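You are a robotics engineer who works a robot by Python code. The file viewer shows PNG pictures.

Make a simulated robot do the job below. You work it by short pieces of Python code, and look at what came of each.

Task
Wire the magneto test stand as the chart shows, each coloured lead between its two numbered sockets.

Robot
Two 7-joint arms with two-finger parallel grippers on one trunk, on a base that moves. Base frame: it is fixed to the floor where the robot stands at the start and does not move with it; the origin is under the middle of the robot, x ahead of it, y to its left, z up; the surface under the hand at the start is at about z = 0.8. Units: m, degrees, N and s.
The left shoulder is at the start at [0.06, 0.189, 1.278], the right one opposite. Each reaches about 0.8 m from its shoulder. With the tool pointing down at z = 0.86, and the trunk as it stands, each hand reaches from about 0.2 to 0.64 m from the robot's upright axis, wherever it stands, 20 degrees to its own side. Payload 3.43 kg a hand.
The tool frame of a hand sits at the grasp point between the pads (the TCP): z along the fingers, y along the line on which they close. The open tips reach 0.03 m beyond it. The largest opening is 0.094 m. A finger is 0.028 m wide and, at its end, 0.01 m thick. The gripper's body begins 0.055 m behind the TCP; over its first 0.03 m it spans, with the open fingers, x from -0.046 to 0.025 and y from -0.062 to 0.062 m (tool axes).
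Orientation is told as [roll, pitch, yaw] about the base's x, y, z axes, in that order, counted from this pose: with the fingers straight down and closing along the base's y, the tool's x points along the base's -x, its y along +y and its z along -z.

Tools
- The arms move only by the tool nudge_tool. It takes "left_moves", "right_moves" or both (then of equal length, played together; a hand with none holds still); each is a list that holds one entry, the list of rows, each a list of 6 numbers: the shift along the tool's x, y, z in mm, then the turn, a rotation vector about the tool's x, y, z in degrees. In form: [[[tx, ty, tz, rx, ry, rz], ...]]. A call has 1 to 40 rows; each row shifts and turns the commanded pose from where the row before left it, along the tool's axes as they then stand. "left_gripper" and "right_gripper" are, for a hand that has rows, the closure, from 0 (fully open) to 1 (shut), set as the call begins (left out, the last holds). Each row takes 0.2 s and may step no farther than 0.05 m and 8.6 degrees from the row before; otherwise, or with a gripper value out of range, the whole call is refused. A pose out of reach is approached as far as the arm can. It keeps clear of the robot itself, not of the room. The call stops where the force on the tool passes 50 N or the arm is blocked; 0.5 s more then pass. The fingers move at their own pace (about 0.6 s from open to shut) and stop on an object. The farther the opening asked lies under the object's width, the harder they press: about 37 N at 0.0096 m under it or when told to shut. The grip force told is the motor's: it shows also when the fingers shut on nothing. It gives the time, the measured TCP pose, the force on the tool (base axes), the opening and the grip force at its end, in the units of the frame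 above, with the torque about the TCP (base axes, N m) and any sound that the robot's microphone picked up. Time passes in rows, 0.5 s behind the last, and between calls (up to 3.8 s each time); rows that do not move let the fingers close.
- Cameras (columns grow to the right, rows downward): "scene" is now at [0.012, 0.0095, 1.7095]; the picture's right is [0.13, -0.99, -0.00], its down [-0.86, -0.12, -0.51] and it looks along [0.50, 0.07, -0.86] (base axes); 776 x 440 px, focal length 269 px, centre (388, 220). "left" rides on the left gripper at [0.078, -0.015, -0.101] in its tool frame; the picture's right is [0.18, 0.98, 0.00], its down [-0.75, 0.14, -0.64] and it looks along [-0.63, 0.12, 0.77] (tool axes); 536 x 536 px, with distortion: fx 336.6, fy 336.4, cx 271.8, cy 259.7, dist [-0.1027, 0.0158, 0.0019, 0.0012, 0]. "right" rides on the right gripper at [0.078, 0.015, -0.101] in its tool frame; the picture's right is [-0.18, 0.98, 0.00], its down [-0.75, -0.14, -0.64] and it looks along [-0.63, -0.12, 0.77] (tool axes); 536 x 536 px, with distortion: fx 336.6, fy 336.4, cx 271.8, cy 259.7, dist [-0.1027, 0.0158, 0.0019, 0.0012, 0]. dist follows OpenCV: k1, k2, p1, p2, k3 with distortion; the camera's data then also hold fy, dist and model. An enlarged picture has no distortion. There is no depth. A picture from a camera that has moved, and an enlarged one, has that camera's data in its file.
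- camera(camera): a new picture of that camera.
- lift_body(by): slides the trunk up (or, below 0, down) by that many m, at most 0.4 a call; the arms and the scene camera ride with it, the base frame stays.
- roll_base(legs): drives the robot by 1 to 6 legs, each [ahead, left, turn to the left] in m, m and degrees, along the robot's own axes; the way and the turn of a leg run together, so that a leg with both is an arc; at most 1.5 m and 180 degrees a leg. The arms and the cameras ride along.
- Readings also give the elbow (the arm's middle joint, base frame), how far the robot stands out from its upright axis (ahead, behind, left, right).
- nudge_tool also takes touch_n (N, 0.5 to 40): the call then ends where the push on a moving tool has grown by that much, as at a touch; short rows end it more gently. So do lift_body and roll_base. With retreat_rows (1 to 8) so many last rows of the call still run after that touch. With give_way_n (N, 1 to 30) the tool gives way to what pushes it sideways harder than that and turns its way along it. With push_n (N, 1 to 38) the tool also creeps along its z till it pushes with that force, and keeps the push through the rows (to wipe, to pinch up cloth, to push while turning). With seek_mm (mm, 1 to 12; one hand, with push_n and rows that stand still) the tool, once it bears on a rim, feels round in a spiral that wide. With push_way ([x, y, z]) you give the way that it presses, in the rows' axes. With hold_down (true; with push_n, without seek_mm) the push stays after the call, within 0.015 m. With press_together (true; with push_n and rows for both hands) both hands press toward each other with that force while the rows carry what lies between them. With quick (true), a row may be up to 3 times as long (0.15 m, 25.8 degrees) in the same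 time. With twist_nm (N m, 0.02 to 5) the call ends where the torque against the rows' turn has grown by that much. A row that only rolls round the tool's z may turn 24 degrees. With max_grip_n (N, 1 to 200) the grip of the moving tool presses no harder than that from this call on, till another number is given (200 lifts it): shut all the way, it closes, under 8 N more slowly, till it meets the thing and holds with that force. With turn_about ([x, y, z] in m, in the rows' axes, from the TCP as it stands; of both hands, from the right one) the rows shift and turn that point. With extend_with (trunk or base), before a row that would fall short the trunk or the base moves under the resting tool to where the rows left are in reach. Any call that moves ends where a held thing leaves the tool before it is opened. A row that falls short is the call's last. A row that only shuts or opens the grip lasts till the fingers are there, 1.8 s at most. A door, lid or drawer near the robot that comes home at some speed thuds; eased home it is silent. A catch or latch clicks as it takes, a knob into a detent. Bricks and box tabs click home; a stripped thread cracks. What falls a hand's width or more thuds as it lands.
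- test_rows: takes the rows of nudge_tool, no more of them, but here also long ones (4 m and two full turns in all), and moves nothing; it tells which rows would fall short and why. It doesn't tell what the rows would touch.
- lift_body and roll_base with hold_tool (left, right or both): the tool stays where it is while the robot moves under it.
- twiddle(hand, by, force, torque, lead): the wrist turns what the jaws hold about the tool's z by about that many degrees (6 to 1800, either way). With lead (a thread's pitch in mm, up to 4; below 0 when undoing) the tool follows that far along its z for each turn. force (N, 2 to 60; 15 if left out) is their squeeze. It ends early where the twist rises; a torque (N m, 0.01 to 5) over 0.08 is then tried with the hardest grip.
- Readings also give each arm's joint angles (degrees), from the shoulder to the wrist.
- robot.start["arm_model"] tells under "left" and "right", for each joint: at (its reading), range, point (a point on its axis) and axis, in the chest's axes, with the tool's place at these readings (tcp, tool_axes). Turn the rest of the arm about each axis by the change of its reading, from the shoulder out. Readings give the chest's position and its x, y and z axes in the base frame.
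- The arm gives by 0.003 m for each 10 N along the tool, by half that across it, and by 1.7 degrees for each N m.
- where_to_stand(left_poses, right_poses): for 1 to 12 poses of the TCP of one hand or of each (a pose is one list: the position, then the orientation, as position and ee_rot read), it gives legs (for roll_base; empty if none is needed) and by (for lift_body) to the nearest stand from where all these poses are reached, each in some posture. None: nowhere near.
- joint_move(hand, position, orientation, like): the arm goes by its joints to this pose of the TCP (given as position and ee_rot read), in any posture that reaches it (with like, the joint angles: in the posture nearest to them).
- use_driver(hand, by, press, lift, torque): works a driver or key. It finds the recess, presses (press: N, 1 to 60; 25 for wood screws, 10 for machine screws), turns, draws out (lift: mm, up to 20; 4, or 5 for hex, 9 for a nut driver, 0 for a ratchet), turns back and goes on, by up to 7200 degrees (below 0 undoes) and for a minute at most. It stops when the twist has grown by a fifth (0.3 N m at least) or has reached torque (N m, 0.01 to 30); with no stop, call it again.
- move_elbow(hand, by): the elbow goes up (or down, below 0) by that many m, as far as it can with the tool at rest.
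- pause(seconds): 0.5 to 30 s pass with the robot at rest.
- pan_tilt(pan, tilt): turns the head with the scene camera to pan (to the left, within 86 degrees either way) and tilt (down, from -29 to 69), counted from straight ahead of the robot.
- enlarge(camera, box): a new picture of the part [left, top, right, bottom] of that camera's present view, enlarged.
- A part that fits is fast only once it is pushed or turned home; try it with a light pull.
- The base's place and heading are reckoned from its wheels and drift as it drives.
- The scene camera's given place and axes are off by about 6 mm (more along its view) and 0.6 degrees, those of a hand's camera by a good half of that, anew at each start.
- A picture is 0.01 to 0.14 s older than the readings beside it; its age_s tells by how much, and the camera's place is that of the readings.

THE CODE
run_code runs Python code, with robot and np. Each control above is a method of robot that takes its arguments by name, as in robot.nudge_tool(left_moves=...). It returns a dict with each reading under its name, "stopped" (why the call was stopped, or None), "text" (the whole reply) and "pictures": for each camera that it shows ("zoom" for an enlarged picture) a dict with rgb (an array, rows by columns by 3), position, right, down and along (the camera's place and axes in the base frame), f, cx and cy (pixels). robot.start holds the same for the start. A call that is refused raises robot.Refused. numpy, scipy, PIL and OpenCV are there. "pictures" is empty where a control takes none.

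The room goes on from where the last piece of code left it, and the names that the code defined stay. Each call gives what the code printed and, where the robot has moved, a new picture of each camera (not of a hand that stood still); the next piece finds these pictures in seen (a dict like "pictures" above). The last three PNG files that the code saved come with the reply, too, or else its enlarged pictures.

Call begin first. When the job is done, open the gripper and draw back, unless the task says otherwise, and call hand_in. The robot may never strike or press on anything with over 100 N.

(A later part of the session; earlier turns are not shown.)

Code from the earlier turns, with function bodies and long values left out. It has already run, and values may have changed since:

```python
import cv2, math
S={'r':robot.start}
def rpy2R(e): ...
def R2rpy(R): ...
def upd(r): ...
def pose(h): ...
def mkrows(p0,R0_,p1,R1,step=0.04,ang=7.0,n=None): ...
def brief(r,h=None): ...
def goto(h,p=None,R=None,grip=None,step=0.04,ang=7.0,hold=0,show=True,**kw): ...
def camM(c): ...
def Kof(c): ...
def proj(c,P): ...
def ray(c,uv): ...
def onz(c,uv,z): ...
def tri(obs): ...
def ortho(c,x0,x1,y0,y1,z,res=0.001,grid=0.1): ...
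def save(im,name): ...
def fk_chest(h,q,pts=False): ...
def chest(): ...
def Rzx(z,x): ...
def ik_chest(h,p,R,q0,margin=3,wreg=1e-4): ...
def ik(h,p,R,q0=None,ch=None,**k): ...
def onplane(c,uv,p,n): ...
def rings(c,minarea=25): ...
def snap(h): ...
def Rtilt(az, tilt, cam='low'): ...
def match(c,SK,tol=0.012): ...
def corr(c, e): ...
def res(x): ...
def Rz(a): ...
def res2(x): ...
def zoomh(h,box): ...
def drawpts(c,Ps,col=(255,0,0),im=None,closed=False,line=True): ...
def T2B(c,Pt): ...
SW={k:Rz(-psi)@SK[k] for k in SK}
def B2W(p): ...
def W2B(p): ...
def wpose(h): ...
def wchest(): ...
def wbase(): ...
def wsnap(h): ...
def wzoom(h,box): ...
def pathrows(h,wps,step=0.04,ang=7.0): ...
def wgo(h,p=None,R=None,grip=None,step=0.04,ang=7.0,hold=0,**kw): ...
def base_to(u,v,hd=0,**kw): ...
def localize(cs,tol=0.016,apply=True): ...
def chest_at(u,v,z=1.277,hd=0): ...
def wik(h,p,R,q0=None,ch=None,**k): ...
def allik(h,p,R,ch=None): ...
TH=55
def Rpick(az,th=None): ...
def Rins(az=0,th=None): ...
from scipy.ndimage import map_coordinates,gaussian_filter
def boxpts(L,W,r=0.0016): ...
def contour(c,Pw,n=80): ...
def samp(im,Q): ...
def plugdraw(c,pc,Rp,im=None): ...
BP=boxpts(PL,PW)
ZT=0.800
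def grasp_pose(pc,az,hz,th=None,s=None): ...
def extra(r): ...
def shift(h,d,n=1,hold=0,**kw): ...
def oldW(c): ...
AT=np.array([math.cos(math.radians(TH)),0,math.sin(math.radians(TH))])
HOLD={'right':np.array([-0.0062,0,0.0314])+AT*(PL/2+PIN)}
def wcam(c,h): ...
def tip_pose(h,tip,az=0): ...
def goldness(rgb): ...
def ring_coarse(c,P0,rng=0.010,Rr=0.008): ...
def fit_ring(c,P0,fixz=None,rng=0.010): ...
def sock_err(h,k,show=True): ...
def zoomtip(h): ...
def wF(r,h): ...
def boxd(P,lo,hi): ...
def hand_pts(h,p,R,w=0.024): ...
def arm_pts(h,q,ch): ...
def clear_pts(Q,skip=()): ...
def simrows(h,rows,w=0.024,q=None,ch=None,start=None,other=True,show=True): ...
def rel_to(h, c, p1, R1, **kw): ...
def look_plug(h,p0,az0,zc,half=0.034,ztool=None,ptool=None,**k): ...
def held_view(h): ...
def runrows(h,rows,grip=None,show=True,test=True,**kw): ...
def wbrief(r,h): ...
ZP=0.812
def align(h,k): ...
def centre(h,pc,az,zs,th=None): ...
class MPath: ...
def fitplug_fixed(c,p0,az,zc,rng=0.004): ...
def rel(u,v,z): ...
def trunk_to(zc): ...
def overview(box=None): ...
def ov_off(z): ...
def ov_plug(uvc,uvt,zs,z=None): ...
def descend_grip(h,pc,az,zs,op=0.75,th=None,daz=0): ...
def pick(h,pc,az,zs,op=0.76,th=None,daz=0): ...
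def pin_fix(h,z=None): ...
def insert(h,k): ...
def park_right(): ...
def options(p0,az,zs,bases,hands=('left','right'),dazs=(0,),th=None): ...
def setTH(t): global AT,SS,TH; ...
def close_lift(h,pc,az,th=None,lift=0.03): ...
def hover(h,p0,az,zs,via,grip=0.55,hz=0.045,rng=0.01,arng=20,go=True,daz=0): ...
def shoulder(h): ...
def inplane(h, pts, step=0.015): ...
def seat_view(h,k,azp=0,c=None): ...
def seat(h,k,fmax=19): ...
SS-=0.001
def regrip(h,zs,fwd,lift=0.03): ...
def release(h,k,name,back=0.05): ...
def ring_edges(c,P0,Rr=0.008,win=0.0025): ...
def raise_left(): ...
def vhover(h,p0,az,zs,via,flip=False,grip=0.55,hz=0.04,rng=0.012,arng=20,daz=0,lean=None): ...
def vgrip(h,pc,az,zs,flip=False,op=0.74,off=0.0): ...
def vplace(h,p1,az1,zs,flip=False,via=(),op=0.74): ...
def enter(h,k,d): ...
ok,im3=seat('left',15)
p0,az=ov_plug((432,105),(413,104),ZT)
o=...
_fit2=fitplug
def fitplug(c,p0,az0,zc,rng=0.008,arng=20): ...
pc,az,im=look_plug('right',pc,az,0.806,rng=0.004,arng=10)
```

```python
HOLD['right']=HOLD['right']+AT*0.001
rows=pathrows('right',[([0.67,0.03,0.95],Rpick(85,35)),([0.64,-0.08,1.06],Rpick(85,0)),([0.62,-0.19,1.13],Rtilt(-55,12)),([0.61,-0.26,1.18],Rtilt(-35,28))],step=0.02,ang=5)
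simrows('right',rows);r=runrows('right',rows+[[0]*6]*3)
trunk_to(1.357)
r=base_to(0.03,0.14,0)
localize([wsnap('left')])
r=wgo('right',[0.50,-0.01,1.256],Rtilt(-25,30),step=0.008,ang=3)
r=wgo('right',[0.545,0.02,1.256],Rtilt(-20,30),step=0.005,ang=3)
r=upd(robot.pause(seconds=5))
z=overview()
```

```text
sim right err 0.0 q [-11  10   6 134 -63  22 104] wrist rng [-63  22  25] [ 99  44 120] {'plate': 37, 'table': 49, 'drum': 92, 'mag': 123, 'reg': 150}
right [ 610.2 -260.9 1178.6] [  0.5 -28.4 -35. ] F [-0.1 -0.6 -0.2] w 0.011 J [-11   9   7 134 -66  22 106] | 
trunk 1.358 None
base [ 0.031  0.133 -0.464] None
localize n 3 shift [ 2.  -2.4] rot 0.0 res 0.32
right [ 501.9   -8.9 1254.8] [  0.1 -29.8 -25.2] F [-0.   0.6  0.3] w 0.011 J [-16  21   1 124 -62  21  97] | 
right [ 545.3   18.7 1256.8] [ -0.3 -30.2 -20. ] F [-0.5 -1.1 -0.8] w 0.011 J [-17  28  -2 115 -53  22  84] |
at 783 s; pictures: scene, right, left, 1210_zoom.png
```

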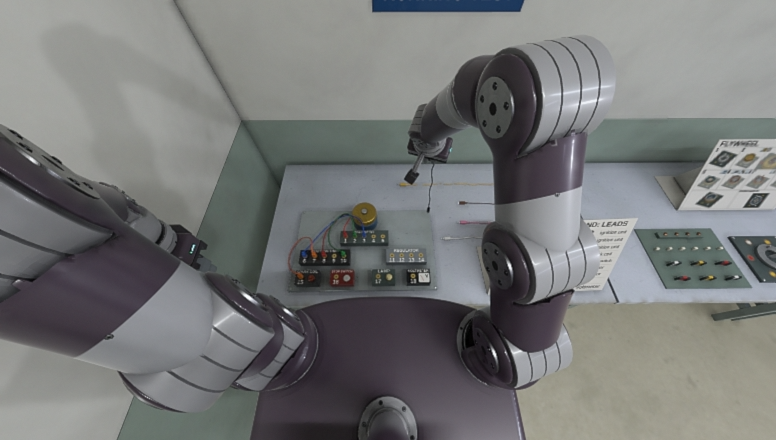

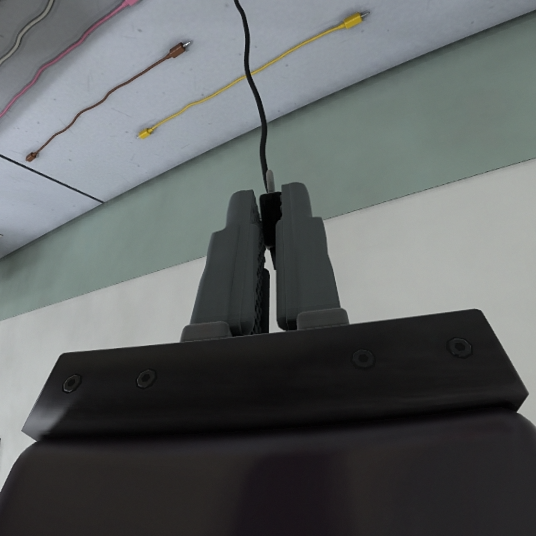

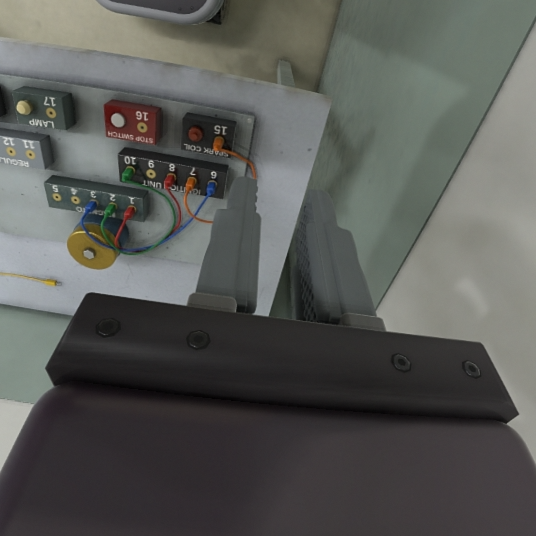

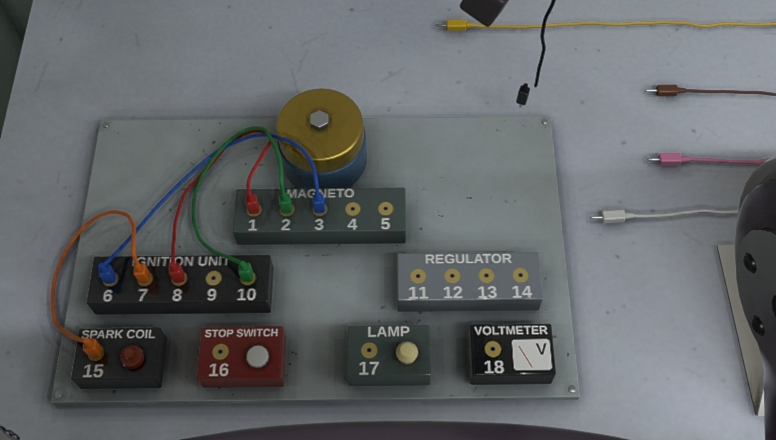

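```python
def lead_to(h,k,azs,azf,prof=((0.33,1.145),(0.62,1.07),(0.85,0.99),(0.97,0.95)),hz=0.028):
    pe,Re=tip_pose(h,SW[k]+[0,0,hz],azf);p0=wpose(h)[0]
    wps=[(np.r_[p0[:2]+(pe-p0)[:2]*f,zz],Rins(azs+(azf-azs)*min(1,f/0.85))) for f,zz in prof]
    rows=pathrows(h,wps+[(pe,Re)],step=0.015,ang=4)+[[0]*6]*3
    simrows(h,rows+mkrows(pe,Re,pe-[0,0,hz+0.014],Re));runrows(h,rows)
    d,im1,n,e=sock_err(h,k);save(im1,'f.png')
r=upd(robot.pause(seconds=3))
trunk_to(1.305)
lead_to('right',9,-20,3,prof=((0.33,1.15),(0.62,1.08),(0.85,1.01),(0.98,0.965)))
```

```text
trunk 1.304 None
sim right err 0.0 q [-62  76  20  65 -93  30 147] wrist rng [-104   21   90] [-58  30 151] {'ign': 4, 'p8': 6, 'p10': 6, 'b16': 31, 'plate': 38}
right [412.5 329.2 923.2] [  0.1 -35.9   3.2] F [ 0.1  0.4 -0.6] w 0.011 J [-62  69  18  75 -95  30 148] | 
socket 9 [-1.2  1.1  0.3] n 72 e 0.033 | socket-tip [  2.1  -2.1 -28. ]
at 799 s; pictures: scene, right, left, f.png
```

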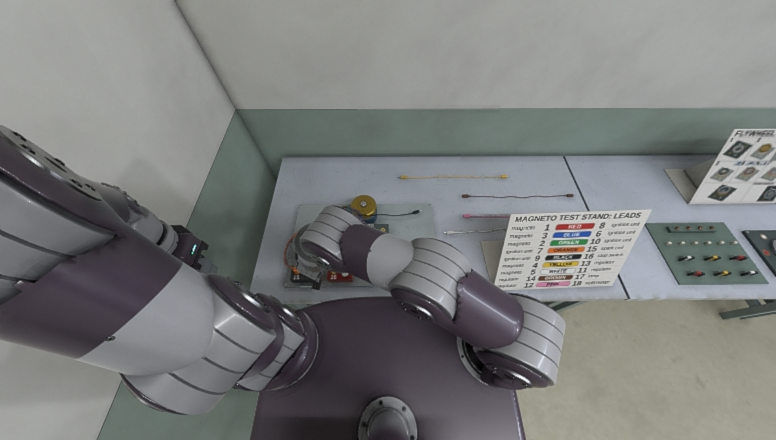

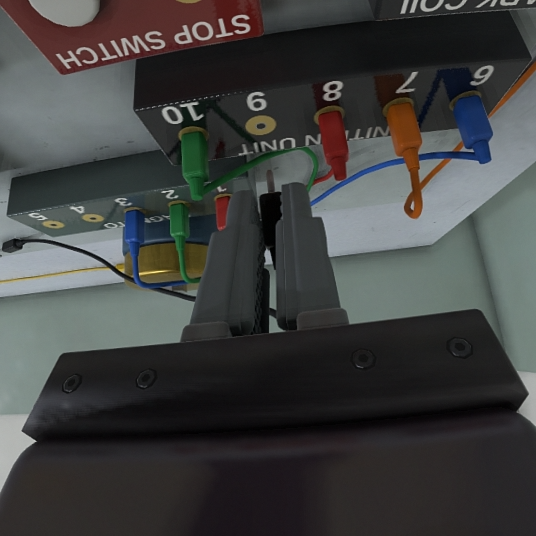

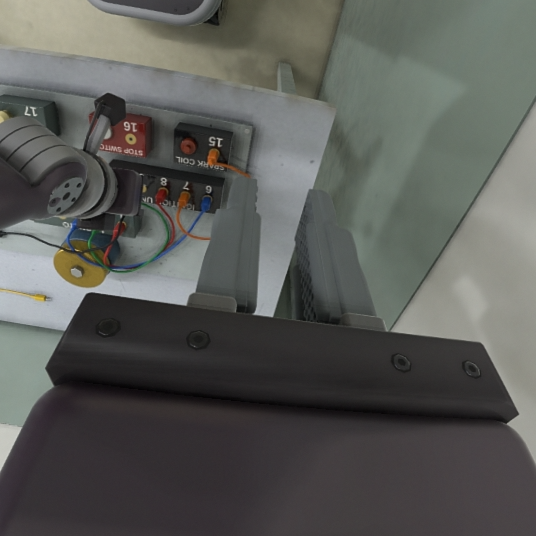

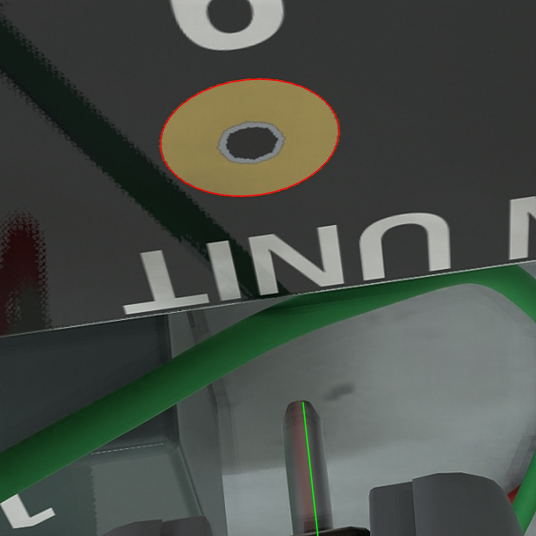

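```python
if insert('right',9):
    release('right',9,'black');park_right();trunk_to(1.277);z=overview();save(z['rgb'],'g.png')
```

```text
pin side offset -0.35 width 3.3 score 24.0
socket 9 [-1.2  1.1  0.3] n 72 e 0.035 | socket-tip [  2.1  -1.8 -28. ]
socket 9 [-0.4  0.8  1.2] n 72 e 0.032 | socket-tip [-1.6  0.2 -5.6]
socket 9 [-0.7  1.1  0.8] n 72 e 0.037 | socket-tip [-0.   1.3 -5.2]
socket 9 [-1.7  1.1 -0.2] n 72 e 0.036 | socket-tip [ 0.2  0.2 -5.2]
socket 9 [0.9 1.1 0.4] n 68 e 0.039 | socket-tip [-0.1 -0.1  4.3]
right [413.6 328.  880.4] [ -0.  -36.4   3.1] F [ 1.  -2.3  8. ] w 0.011 J [-62  76  18  67 -96  31 149] |  heard: snap
  push [(3.1, 889.2), (5.4, 887.2), (9.2, 886.6), (8.2, 883.4), (8.0, 880.4), (14.4, 880.0), (21.2, 881.4)] [-0.5 -5.  21.2]
snap True
  pull [ 0.2  0.8 -3.6]
right [384.2 325.8 923.5] [  0.2 -36.1   3.2] F [-0.5 -0.8 -0.3] w 0.022 J [-65  65  23  76 -96  31 153] | 
trunk 1.279 None
at 826 s; pictures: scene, right, left, f.png, g.png
```

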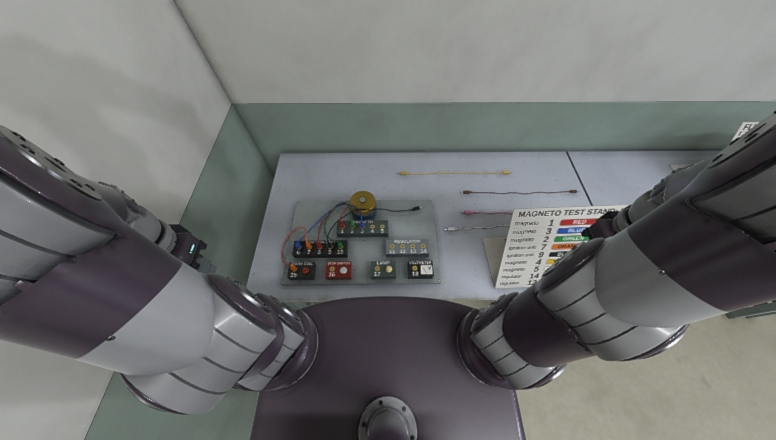

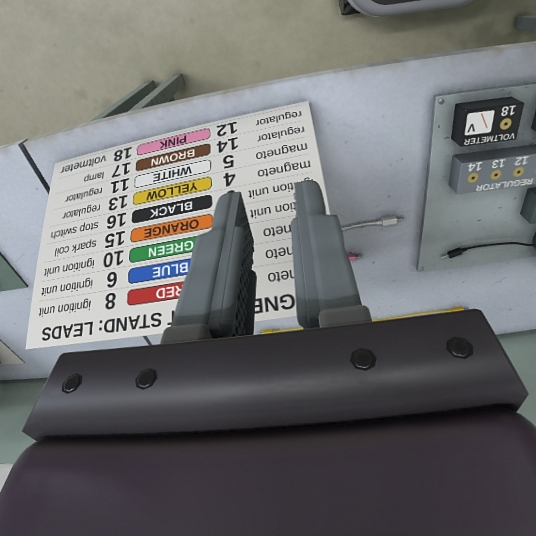

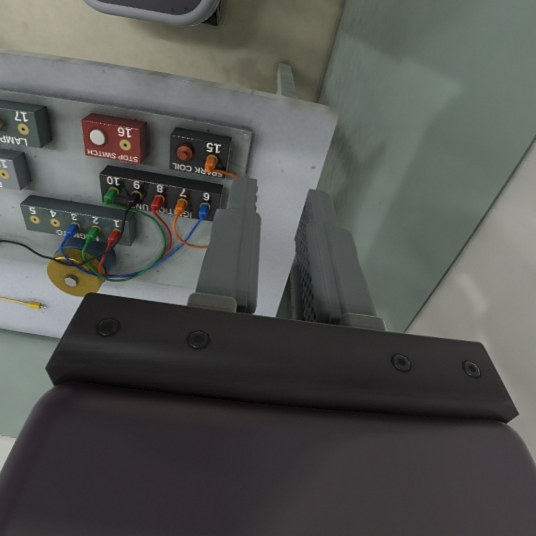

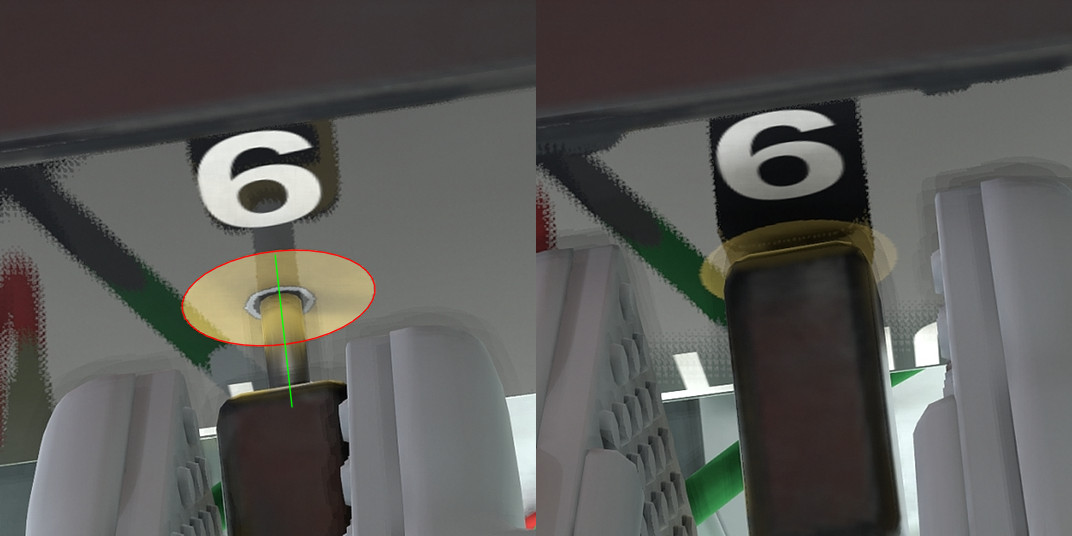

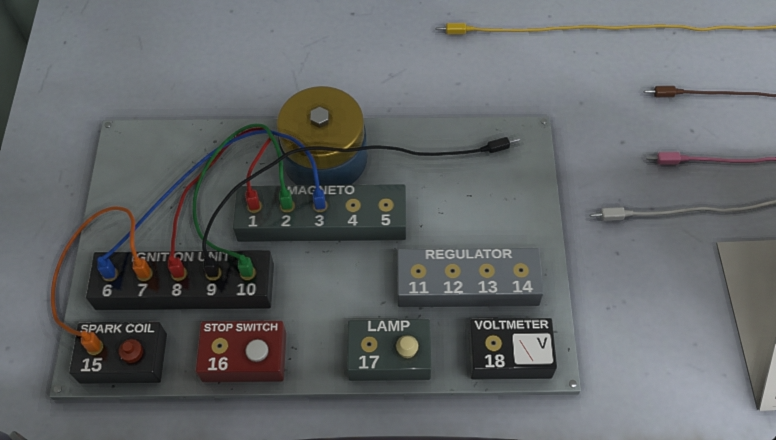

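```python
p0,az=ov_plug((499,145),(520,140),ZP)
r=base_to(0.067,0.115,0);localize([wsnap('left'),wsnap('right')])
setTH(50)
o=hover('left',p0,az,ZP,[([0.42,0.30,1.18],Rtilt(60,0)),([0.55,0.09,1.10],Rtilt(az+18+180,0)),([0.59,0.03,0.98],Rpick(az+18,35))],daz=18,grip=0.5)
if o: pc,az,im=o;save(im,'f.png')
```

```text
off [ 0.0044 -0.0035  0.    ] plug [0.6111 0.0154 0.82  ] -74.9
base [ 0.068  0.117 -0.264] None
localize n 7 shift [-1.5 -1. ] rot 0.01 res 1.94
sim left err 0.0 q [-20  74  67   5 108  29  44] wrist rng [  0  17 -39] [108  46 150] {'plate': 1, 'drum': 10, 'table': 13, 'mag': 19, 'reg': 34}
left [595.7  34.5 887.4] [  0.   49.8 123. ] F [ 0.7 -0.6  0. ] w 0.0468 J [-20  58  74  16 111  30  40] | 
 plug [612.   17.3 818. ] -72.9 score 40.8 in tool [-37.9  -3.2  62. ] daz -16.0
at 834 s; pictures: scene, right, left, f.png
```

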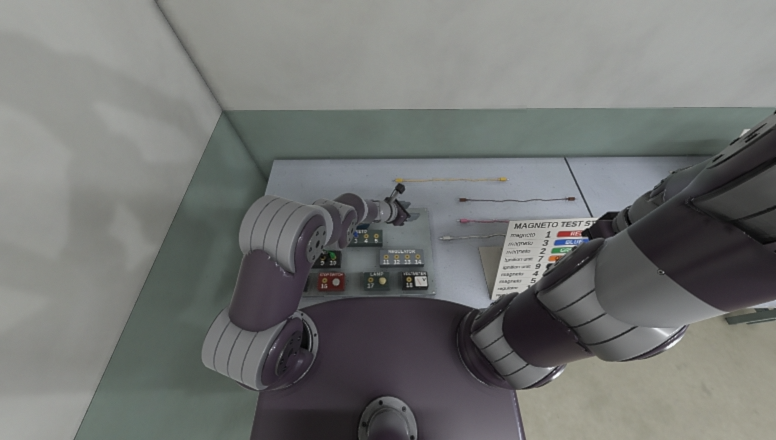

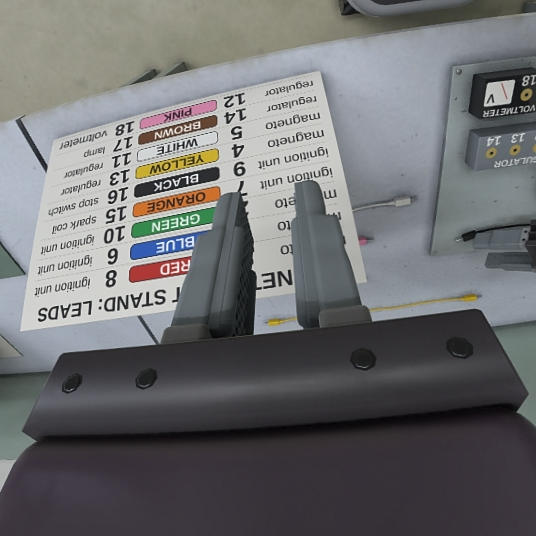

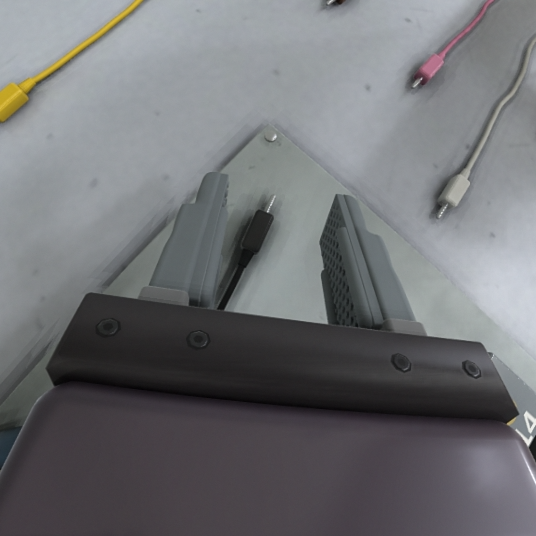

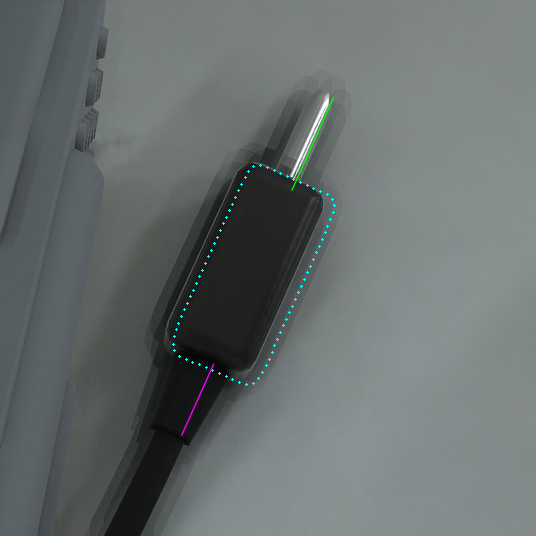

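```python
SS-=0.0012
pick('left',pc,az,ZP,op=0.68,daz=16)
```

```text
plug [613.2  17.5 818. ] -72.9 score 27.3 in tool [-15.3  -0.   36.2] daz -15.9
left [602.4  35.  842.5] [  0.   50.1 123.4] F [ 0.4 -0.1  0.9] w 0.03 J [-19  72  63  14 114  30  38] | touch row 10 
 touch corner z 813.8
 plug [611.1  17.6 819.6] -72.9 score 22.0 in tool [-5.5  2.6 30.4] daz -16.3
  along err -0.3 side 2.6
left [599.   35.9 841.8] [ -0.1  50.3 123.4] F [ 0.6 -0.2  0.7] w 0.0294 J [-19  72  64  14 114  30  37] | touch row 6 
 plug [613.   18.9 819.3] -72.9 score 24.3 in tool [-4.5 -2.8 31.6] daz -16.6
  along err 1.2 side -2.8
left [601.1  37.3 841.9] [  0.1  50.2 123.4] F [-0.2 -0.6  0.8] w 0.0299 J [-19  72  64  14 114  30  37] | touch row 6 
 plug [612.2  17.5 819.7] -72.9 score 22.3 in tool [-4.9  2.3 31.1] daz -16.4
left [600.1  36.5 872.6] [  0.   50.  123.5] F [-0.1 -0.5  0.1] w 0.0108 J [-19  62  69  17 113  30  38] |
at 849 s; pictures: scene, left, f.png
```

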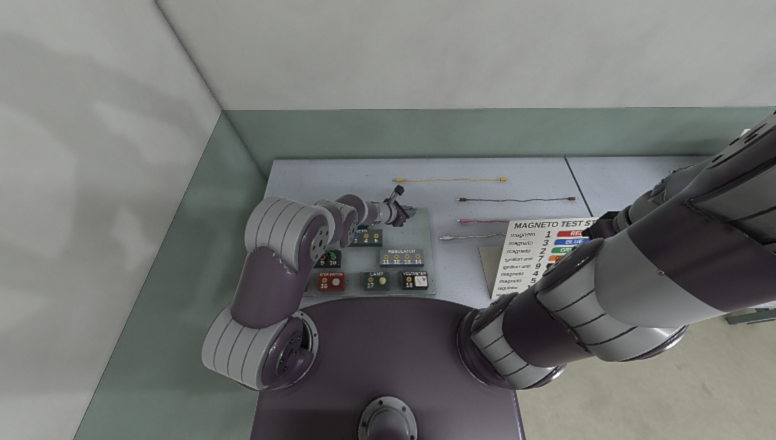

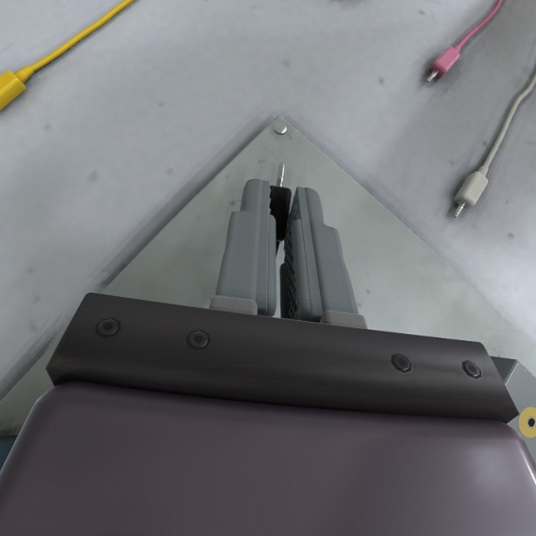

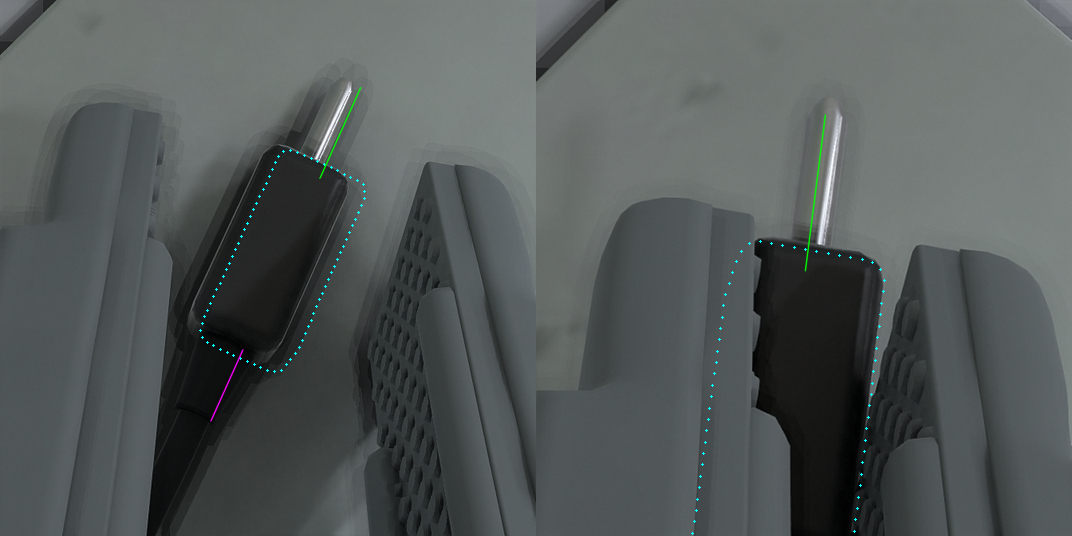

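```python
HOLD['left']=HOLD['left']+AT*0.0014;ti=90-TH;S['dark']=False
rows=pathrows('left',[([0.57,0.07,0.97],Rpick(-57,35)),([0.53,0.15,1.08],Rtilt(123,0)),([0.51,0.22,1.13],Rtilt(40,0))]+inplane('left',[([0.50,0.28,1.15],0),([0.53,0.36,1.15],ti+15)]),step=0.03,ang=6)
simrows('left',rows);r=runrows('left',rows)
r=base_to(-0.03,0.13,0)
p,R=wpose('left');pe,Re=tip_pose('left',SW[16]+[0,0,0.028],3)
rows=pathrows('left',inplane('left',[(p,ti+15),([0.43,0.50,1.06],ti+10),([0.42,0.54,0.98],ti+5),([0.37,0.42,0.975],ti),(pe+[0,0.015,0.04],ti)])[1:]+[(pe,Re)],step=0.015,ang=4)+[[0]*6]*3
simrows('left',rows+mkrows(pe,Re,pe-[0,0,0.042],Re));r=runrows('left',rows)
d,im1,n,e=sock_err('left',16)
save(im1,'f.png')
```

```text
sim left err 0.0 q [  9  11  31 130   0 -46   0] wrist rng [ -1 -46  -1] [109  40 144] {'drum': 31, 'plate': 55, 'mag': 59, 'reg': 66, 'table': 67}
left [ 534.5  360.8 1148.6] [  0.2 -55.    7.7] F [-0.4  0.2 -1.2] w 0.0108 J [  8  18  19 136   0 -49   0] | 
base [-0.024  0.129 -0.772] None
sim left err 0.0 q [ -3  63  40 112   4 -74   4] wrist rng [  0 -74   0] [  4 -49   4] {'k16': 3, 'b16': 4, 'plate': 38, 'b15': 39, 'table': 50}
left [334.7 314.6 921.4] [  0.3 -40.2   3. ] F [ 0.1 -0.  -0.5] w 0.0108 J [ -3  52  41 119   5 -72   4] | 
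socket 16 [1.5 1.  1. ] n 72 e 0.039 | socket-tip [  1.    1.1 -26.7]
at 873 s; pictures: scene, right, left, f.png
```

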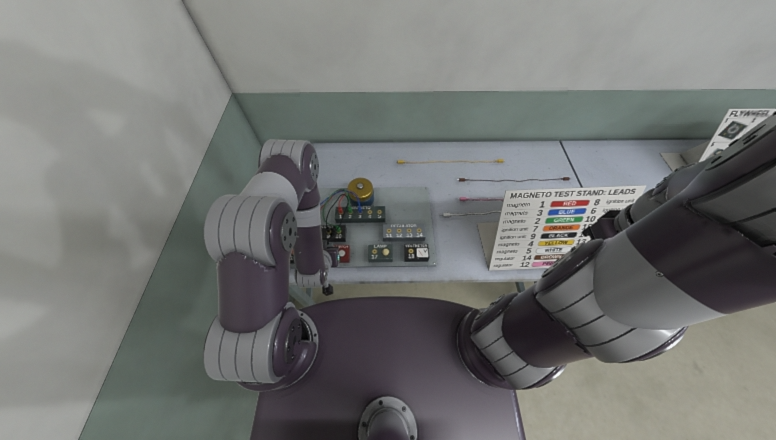

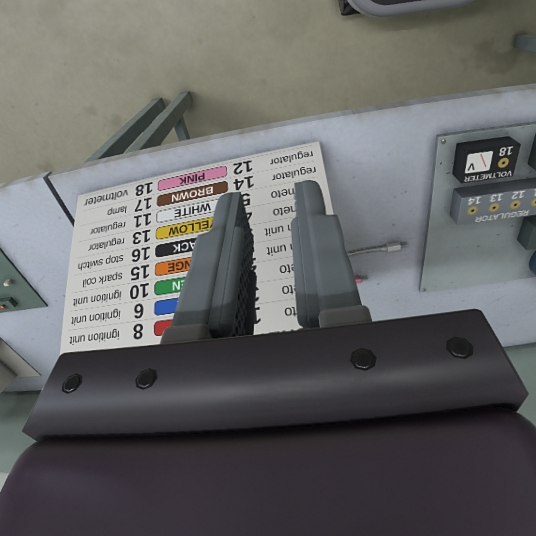

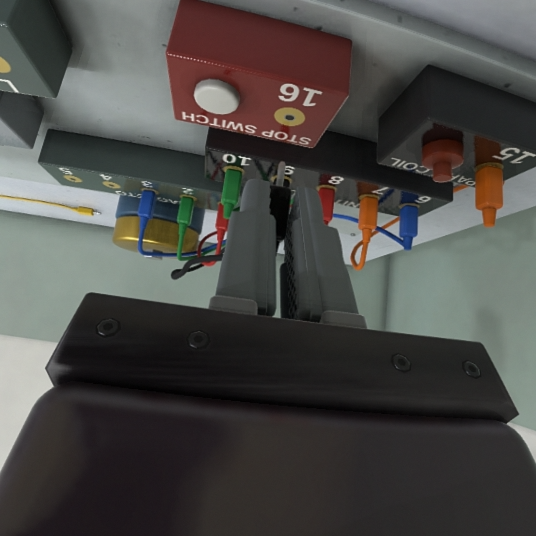

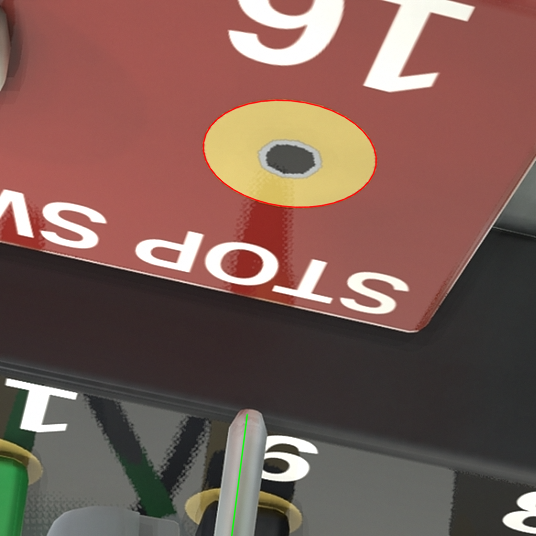

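```python
c=wsnap('left');e_=onz(c,(239,98),0.851);s_=onz(c,(290,117),0.846);print('button edge to socket',(s_-e_).round(4))
if s_[1]-e_[1]>0.0235 and insert('left',16):
    release('left',16,'black');raise_left()
    r=wgo('left',rel(0.2,0.38,1.2),Rtilt(0,0),show=False)
    z=overview();save(z['rgb'],'g.png')
```

```text
button edge to socket [ 0.0133  0.0277 -0.005 ]
  pin side offset 0.35 width 3.5 score 25.0
socket 16 [1.4 0.9 1. ] n 72 e 0.039 | socket-tip [  1.    0.7 -26.7]
socket 16 [2.  0.7 0.9] n 70 e 0.038 | socket-tip [ 0.5  0.8 -4.7]
socket 16 [1.8 0.7 0.6] n 69 e 0.037 | socket-tip [-0.2 -0.1 -4.3]
socket 16 [ 1.2  1.2 -0.6] n 63 e 0.035 | socket-tip [-1.5 -0.4  3.1]
left [335.4 314.7 882.2] [  0.3 -40.9   2.9] F [0.7 2.  8.9] w 0.0108 J [ -3  61  42 110   5 -74   4] |  heard: snap
  push [(3.0, 889.6), (3.9, 888.5), (8.1, 887.6), (11.1, 884.1), (8.9, 882.2), (13.0, 880.3), (18.9, 880.0)] [ 2.6  2.1 18.9]
snap True
  pull [ 2.4 -2.  -3.5]
left [302.4 311.6 918. ] [  0.3 -40.4   3.1] F [-0.3  0.7  0.8] w 0.0219 J [ -4  56  44 120   5 -80   5] | 
sim left err 0.0 q [ -1  17   7 130   0  26   0] wrist rng [ -1 -80   0] [ 6 26  6] {'p16': 45, 'k16': 57, 'b16': 60, 'b15': 73, 'k15': 75}
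Traceback (most recent call last):
  File "code105", line 4, in <module>
    release('left',16,'black');raise_left()
                               ~~~~~~~~~~^^
  File "code90", line 18, in raise_left
    simrows('left',rows);runrows('left',rows)
                         ~~~~~~~^^^^^^^^^^^^^
  File "code43", line 38, in runrows
    if 'every row' not in tx: raise Exception(tx)
                              ^^^^^^^^^^^^^^^^^^^
Exception: left hand would fall short: row 1, 2 (row 1: the arm would meet the robot's body; short by 0.014 m and 0.0 degrees; another posture of the arm reaches the last pose; with extend_with the robot looks for a place from which the rows are in reach)
at 893 s; pictures: scene, left, f.png
```

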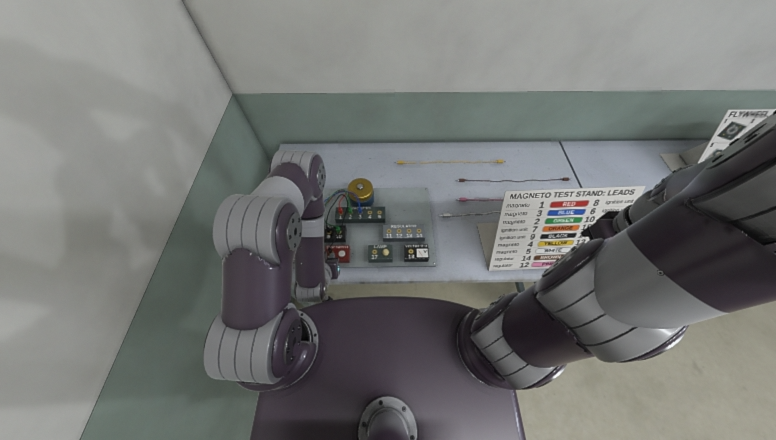

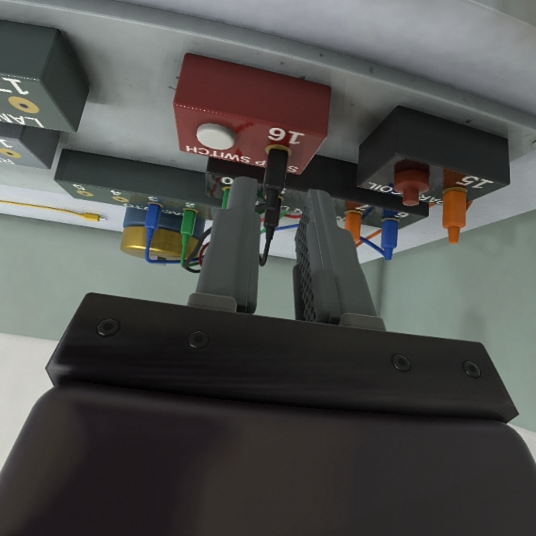

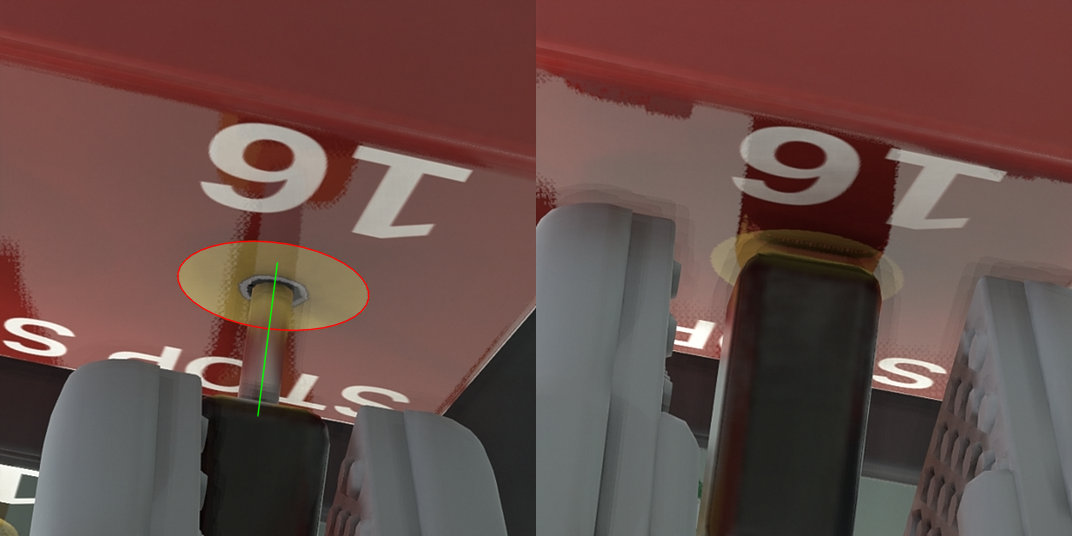

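```python
def raise_hand(h):
    p,R=wpose(h);s=shoulder(h);d=(p-s)[:2];d/=np.linalg.norm(d);ti=math.degrees(math.acos(-R[2,2]));az=math.degrees(math.atan2(R[1,2],R[0,2]))
    rows=pathrows(h,[(p+[0,0,0.03],Rtilt(az,ti-10))]+inplane(h,[(p+[0,0,0.06],22),(np.r_[s[:2]+d*0.29,1.07],0),(np.r_[s[:2]+d*0.29,1.13],0)]),step=0.02)
    simrows(h,rows,show=False);runrows(h,rows,show=False)
raise_hand('left')
r=wgo('left',rel(0.2,0.38,1.2),Rtilt(0,0))
z=overview()
```

```text
left [ 180.6  507.2 1201.8] [ 0.1  0.3 -0.2] F [-1.1 -0.1 -0.9] w 0.0219 J [ 53   5  -9 143   0  41 -53] |
at 899 s; pictures: scene, left, 1397_zoom.png
```

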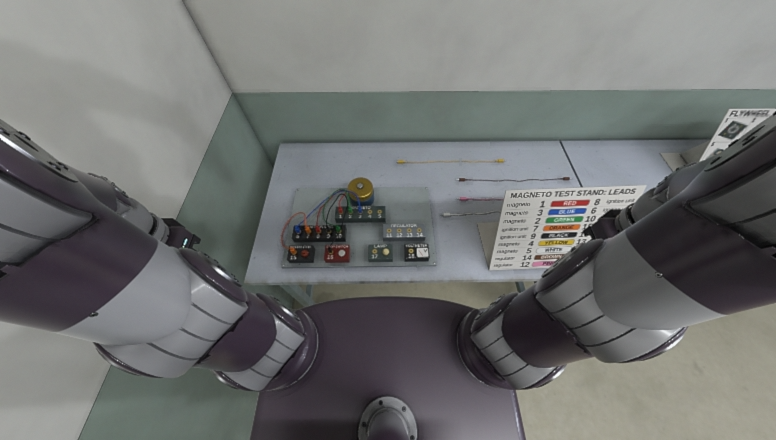

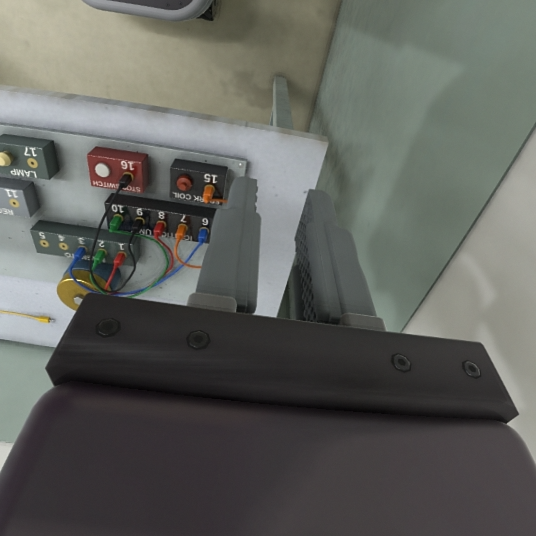

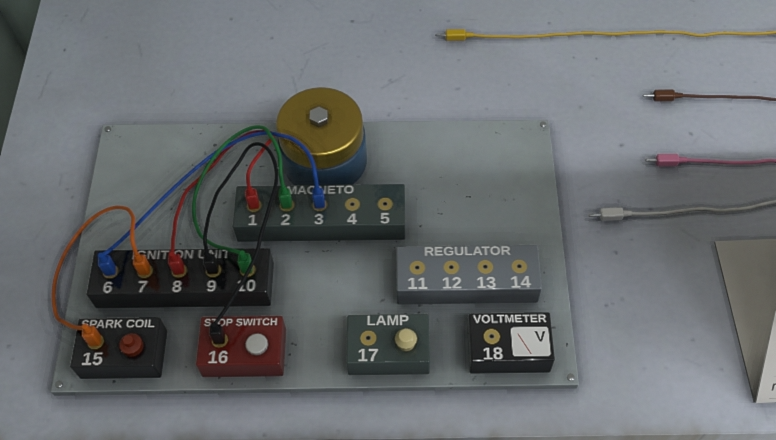

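```python
p0,az=ov_plug((455,35),(436,36),ZT)
r=base_to(0.265,-0.04,0)
localize([wsnap('left'),wsnap('right')])
setTH(54)
o=hover('right',p0,az,ZT,[(rel(0.36,-0.17,1.2),Rtilt(0,0)),([0.70,-0.05,1.08],Rtilt(-50,0)),([0.76,0.01,0.99],Rpick(az-10,30))],daz=-10)
if o:
    pc,az,im=o
    if S['score']>20: SS-=0.0007;pick('right',pc,az,ZT,op=0.72,daz=-10)
```

```text
off [ 0.003  -0.0048  0.    ] plug [0.7961 0.0596 0.808 ] 93.3
base [ 0.265 -0.044 -0.472] None
localize n 4 shift [-0.7  1.4] rot 0.14 res 0.18
sim right err 0.0 q [-14  97  15  37  85  50  40] wrist rng [  0  30 -45] [87 50 76] {'table': 1, 'plate': 65, 'wallB': 83, 'chart': 113, 'drum': 175}
right [793.5  39.7 873. ] [  0.1  53.7 -96.8] F [ 0.2 -0.2  0.1] w 0.0426 J [-14  90   4  61  90  49  32] | 
 plug [801.5  55.4 806. ] 89.9 score 45.7 in tool [-43.8   4.8  52.3] daz 6.8
 plug [801.8  56.1 806. ] 89.9 score 46.6 in tool [-16.8  -0.6  40.8] daz 9.7
right [797.6  36.2 829.1] [  -0.2   54.1 -100.1] F [-0.5  0.2 -0.1] w 0.0266 J [-13 100   2  51  92  48  34] | touch row 9 
 touch corner z 801.3
 plug [800.5  55.6 806. ] 89.9 score 43.7 in tool [-6.5  0.1 29.9] daz 9.6
  along err -0.7 side 0.1
right [797.5  35.8 860.7] [  -0.1   54.1 -100.1] F [-0.4 -0.   0.2] w 0.011 J [-13  92   5  58  93  48  31] |
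at 916 s; pictures: scene, right, left, f.png
```

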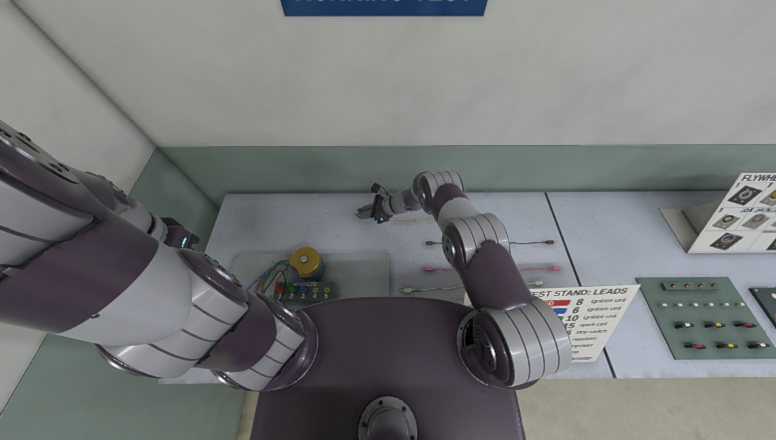

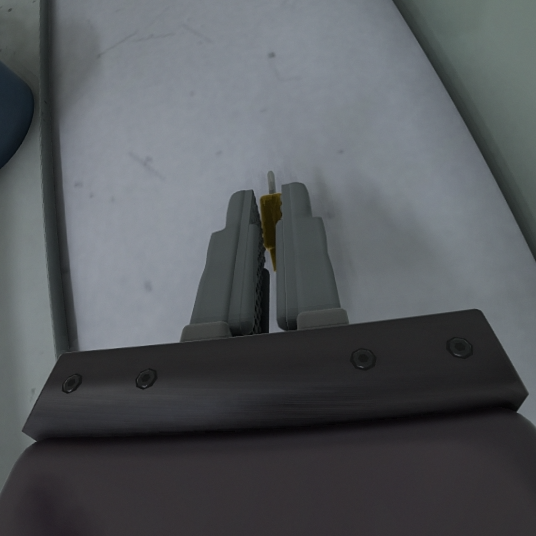

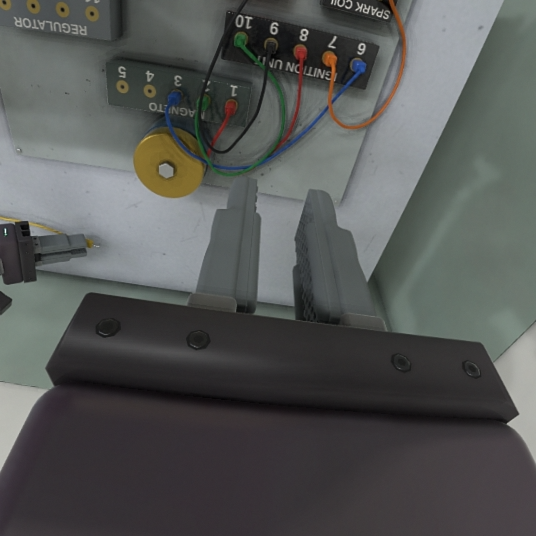

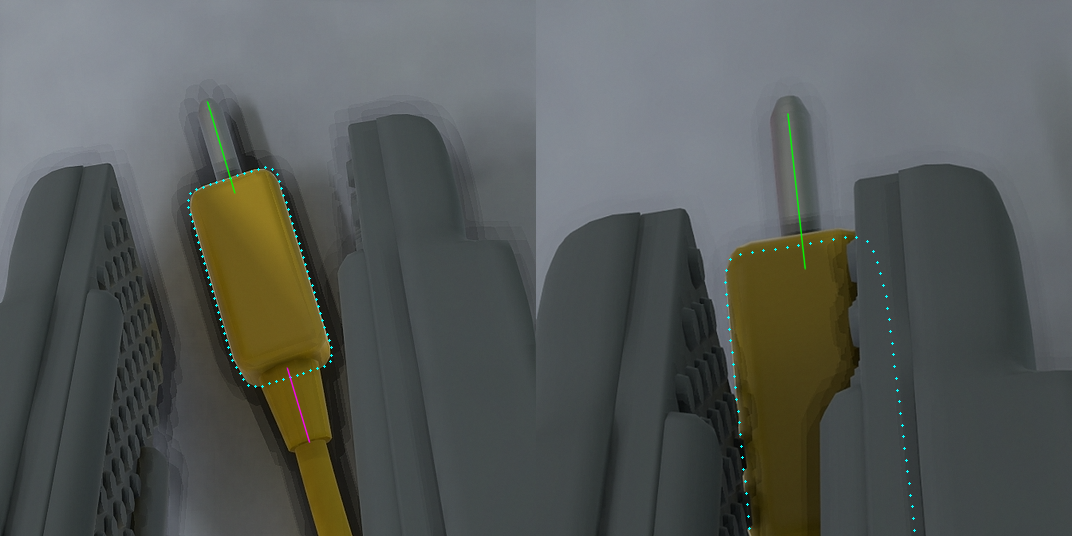

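```python
HOLD['right']=HOLD['right']+AT*0.0015
rows=pathrows('right',[([0.785,-0.01,0.95],Rpick(80,38)),([0.76,-0.12,1.06],Rpick(80,3)),([0.76,-0.23,1.13],Rtilt(-55,18)),([0.76,-0.30,1.18],Rtilt(-35,30))],step=0.02,ang=5)
simrows('right',rows);r=runrows('right',rows+[[0]*6]*3,show=False)
trunk_to(1.357)
r=base_to(0.08,0.06,0)
localize([wsnap('left')])
r=wgo('right',[0.645,-0.055,1.256],Rtilt(-20,32),step=0.005,ang=3)
r=upd(robot.pause(seconds=9))
trunk_to(1.295)
lead_to('right',4,-20,3,prof=((0.33,1.14),(0.62,1.07),(0.85,1.0),(0.98,0.96)))
```

```text
sim right err 0.0 q [  2  28  -9 123 -53  20  81] wrist rng [-53  20  31] [ 92  46 109] {'table': 47, 'wallB': 83, 'plate': 88, 'chart': 153, 'drum': 190}
trunk 1.356 None
base [ 0.09   0.066 -0.214] None
localize n 7 shift [ 1.1 -1.2] rot 0.0 res 0.42
right [ 641.   -55.7 1256.5] [ -0.1 -32.2 -20.1] F [ 0.5 -0.6 -0.3] w 0.011 J [-16  34  -4 109 -52  23  81] | 
trunk 1.294 None
sim right err 0.0 q [ -53   72   18   83 -122   32  170] wrist rng [-126   20   86] [-57  32 171] {'mag': 3, 'p3': 6, 'drum': 37, 'plate': 37, 'reg': 38}
right [493.8 185.3 925.3] [ -0.1 -35.7   3.3] F [-0.2  0.1 -0.5] w 0.011 J [ -54   58   30   82 -117   30  164] | 
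socket 4 [2.1 1.2 1.5] n 72 e 0.032 | socket-tip [  2.   -1.3 -29. ]
at 952 s; pictures: scene, right, left, f.png
```

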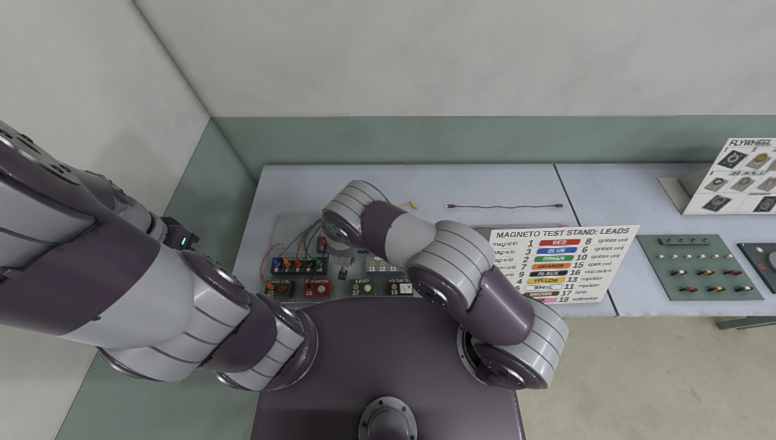

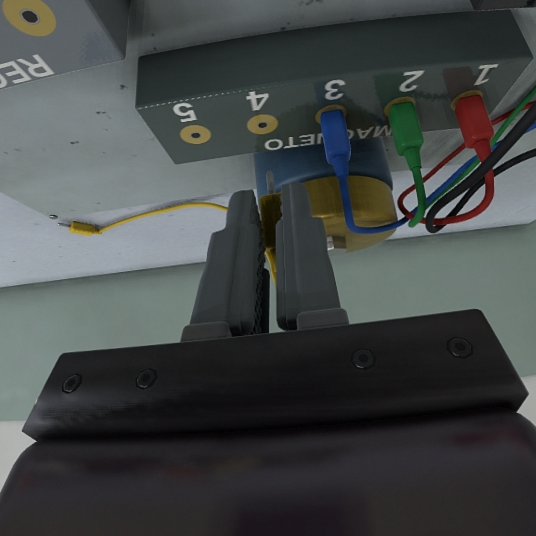

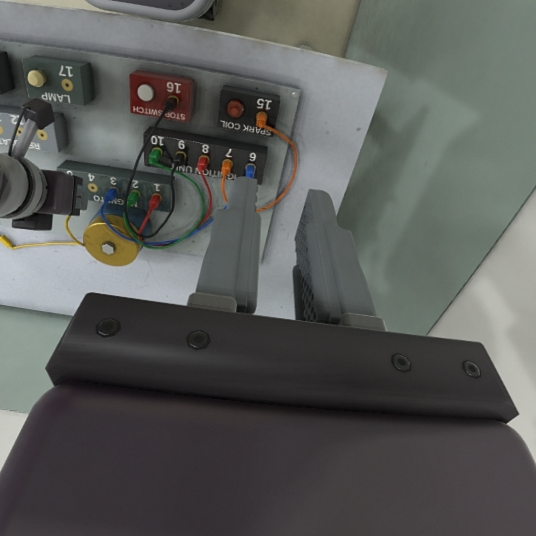

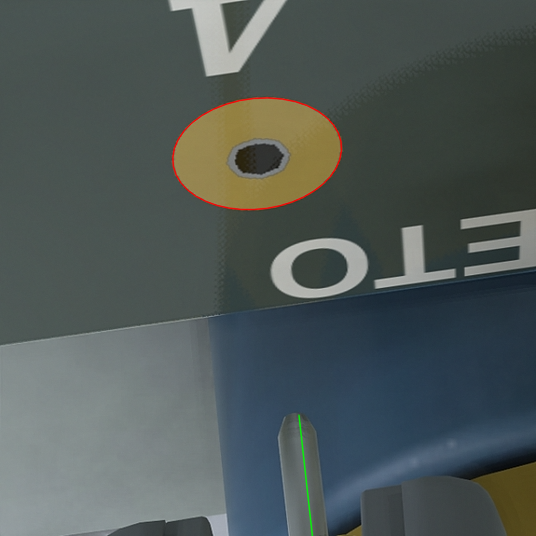

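```python
if insert('right',4):
    release('right',4,'yellow');park_right();trunk_to(1.277);z=overview();save(z['rgb'],'g.png')
```

```text
pin side offset -0.33 width 3.45 score 24.3
socket 4 [2.1 1.2 1.5] n 72 e 0.033 | socket-tip [  2.  -1. -29.]
socket 4 [1.7 1.6 1.5] n 68 e 0.037 | socket-tip [-0.6  1.5 -2.9]
socket 4 [1.8 1.6 1.4] n 68 e 0.041 | socket-tip [-0.4  1.5 -3. ]
socket 4 [1.8 2.3 1.3] n 67 e 0.037 | socket-tip [ 1.1  0.1 -3.3]
socket 4 [1.9 3.1 1.8] n 67 e 0.03 | socket-tip [ 0.1  0.1 -2.5]
socket 4 [2.  1.7 0.5] n 67 e 0.047 | socket-tip [-0.6 -0.1  3.7]
right [495.3 183.4 881.2] [  0.1 -36.6   3.2] F [0.7 0.1 7.9] w 0.011 J [ -54   67   28   76 -120   32  168] |  heard: snap
  push [(2.9, 887.7), (4.9, 887.7), (7.3, 885.6), (8.4, 883.5), (7.9, 881.2), (14.6, 880.7), (18.8, 880.4)] [ 0.5 -4.8 18.8]
snap True
  pull [ 3.7  0.7 -2. ]
right [465.4 182.1 922.1] [  0.  -36.2   3.2] F [-0.3 -0.4 -0.4] w 0.0218 J [ -57   56   32   85 -118   33  171] | 
trunk 1.278 None
at 980 s; pictures: scene, right, left, f.png, g.png
```

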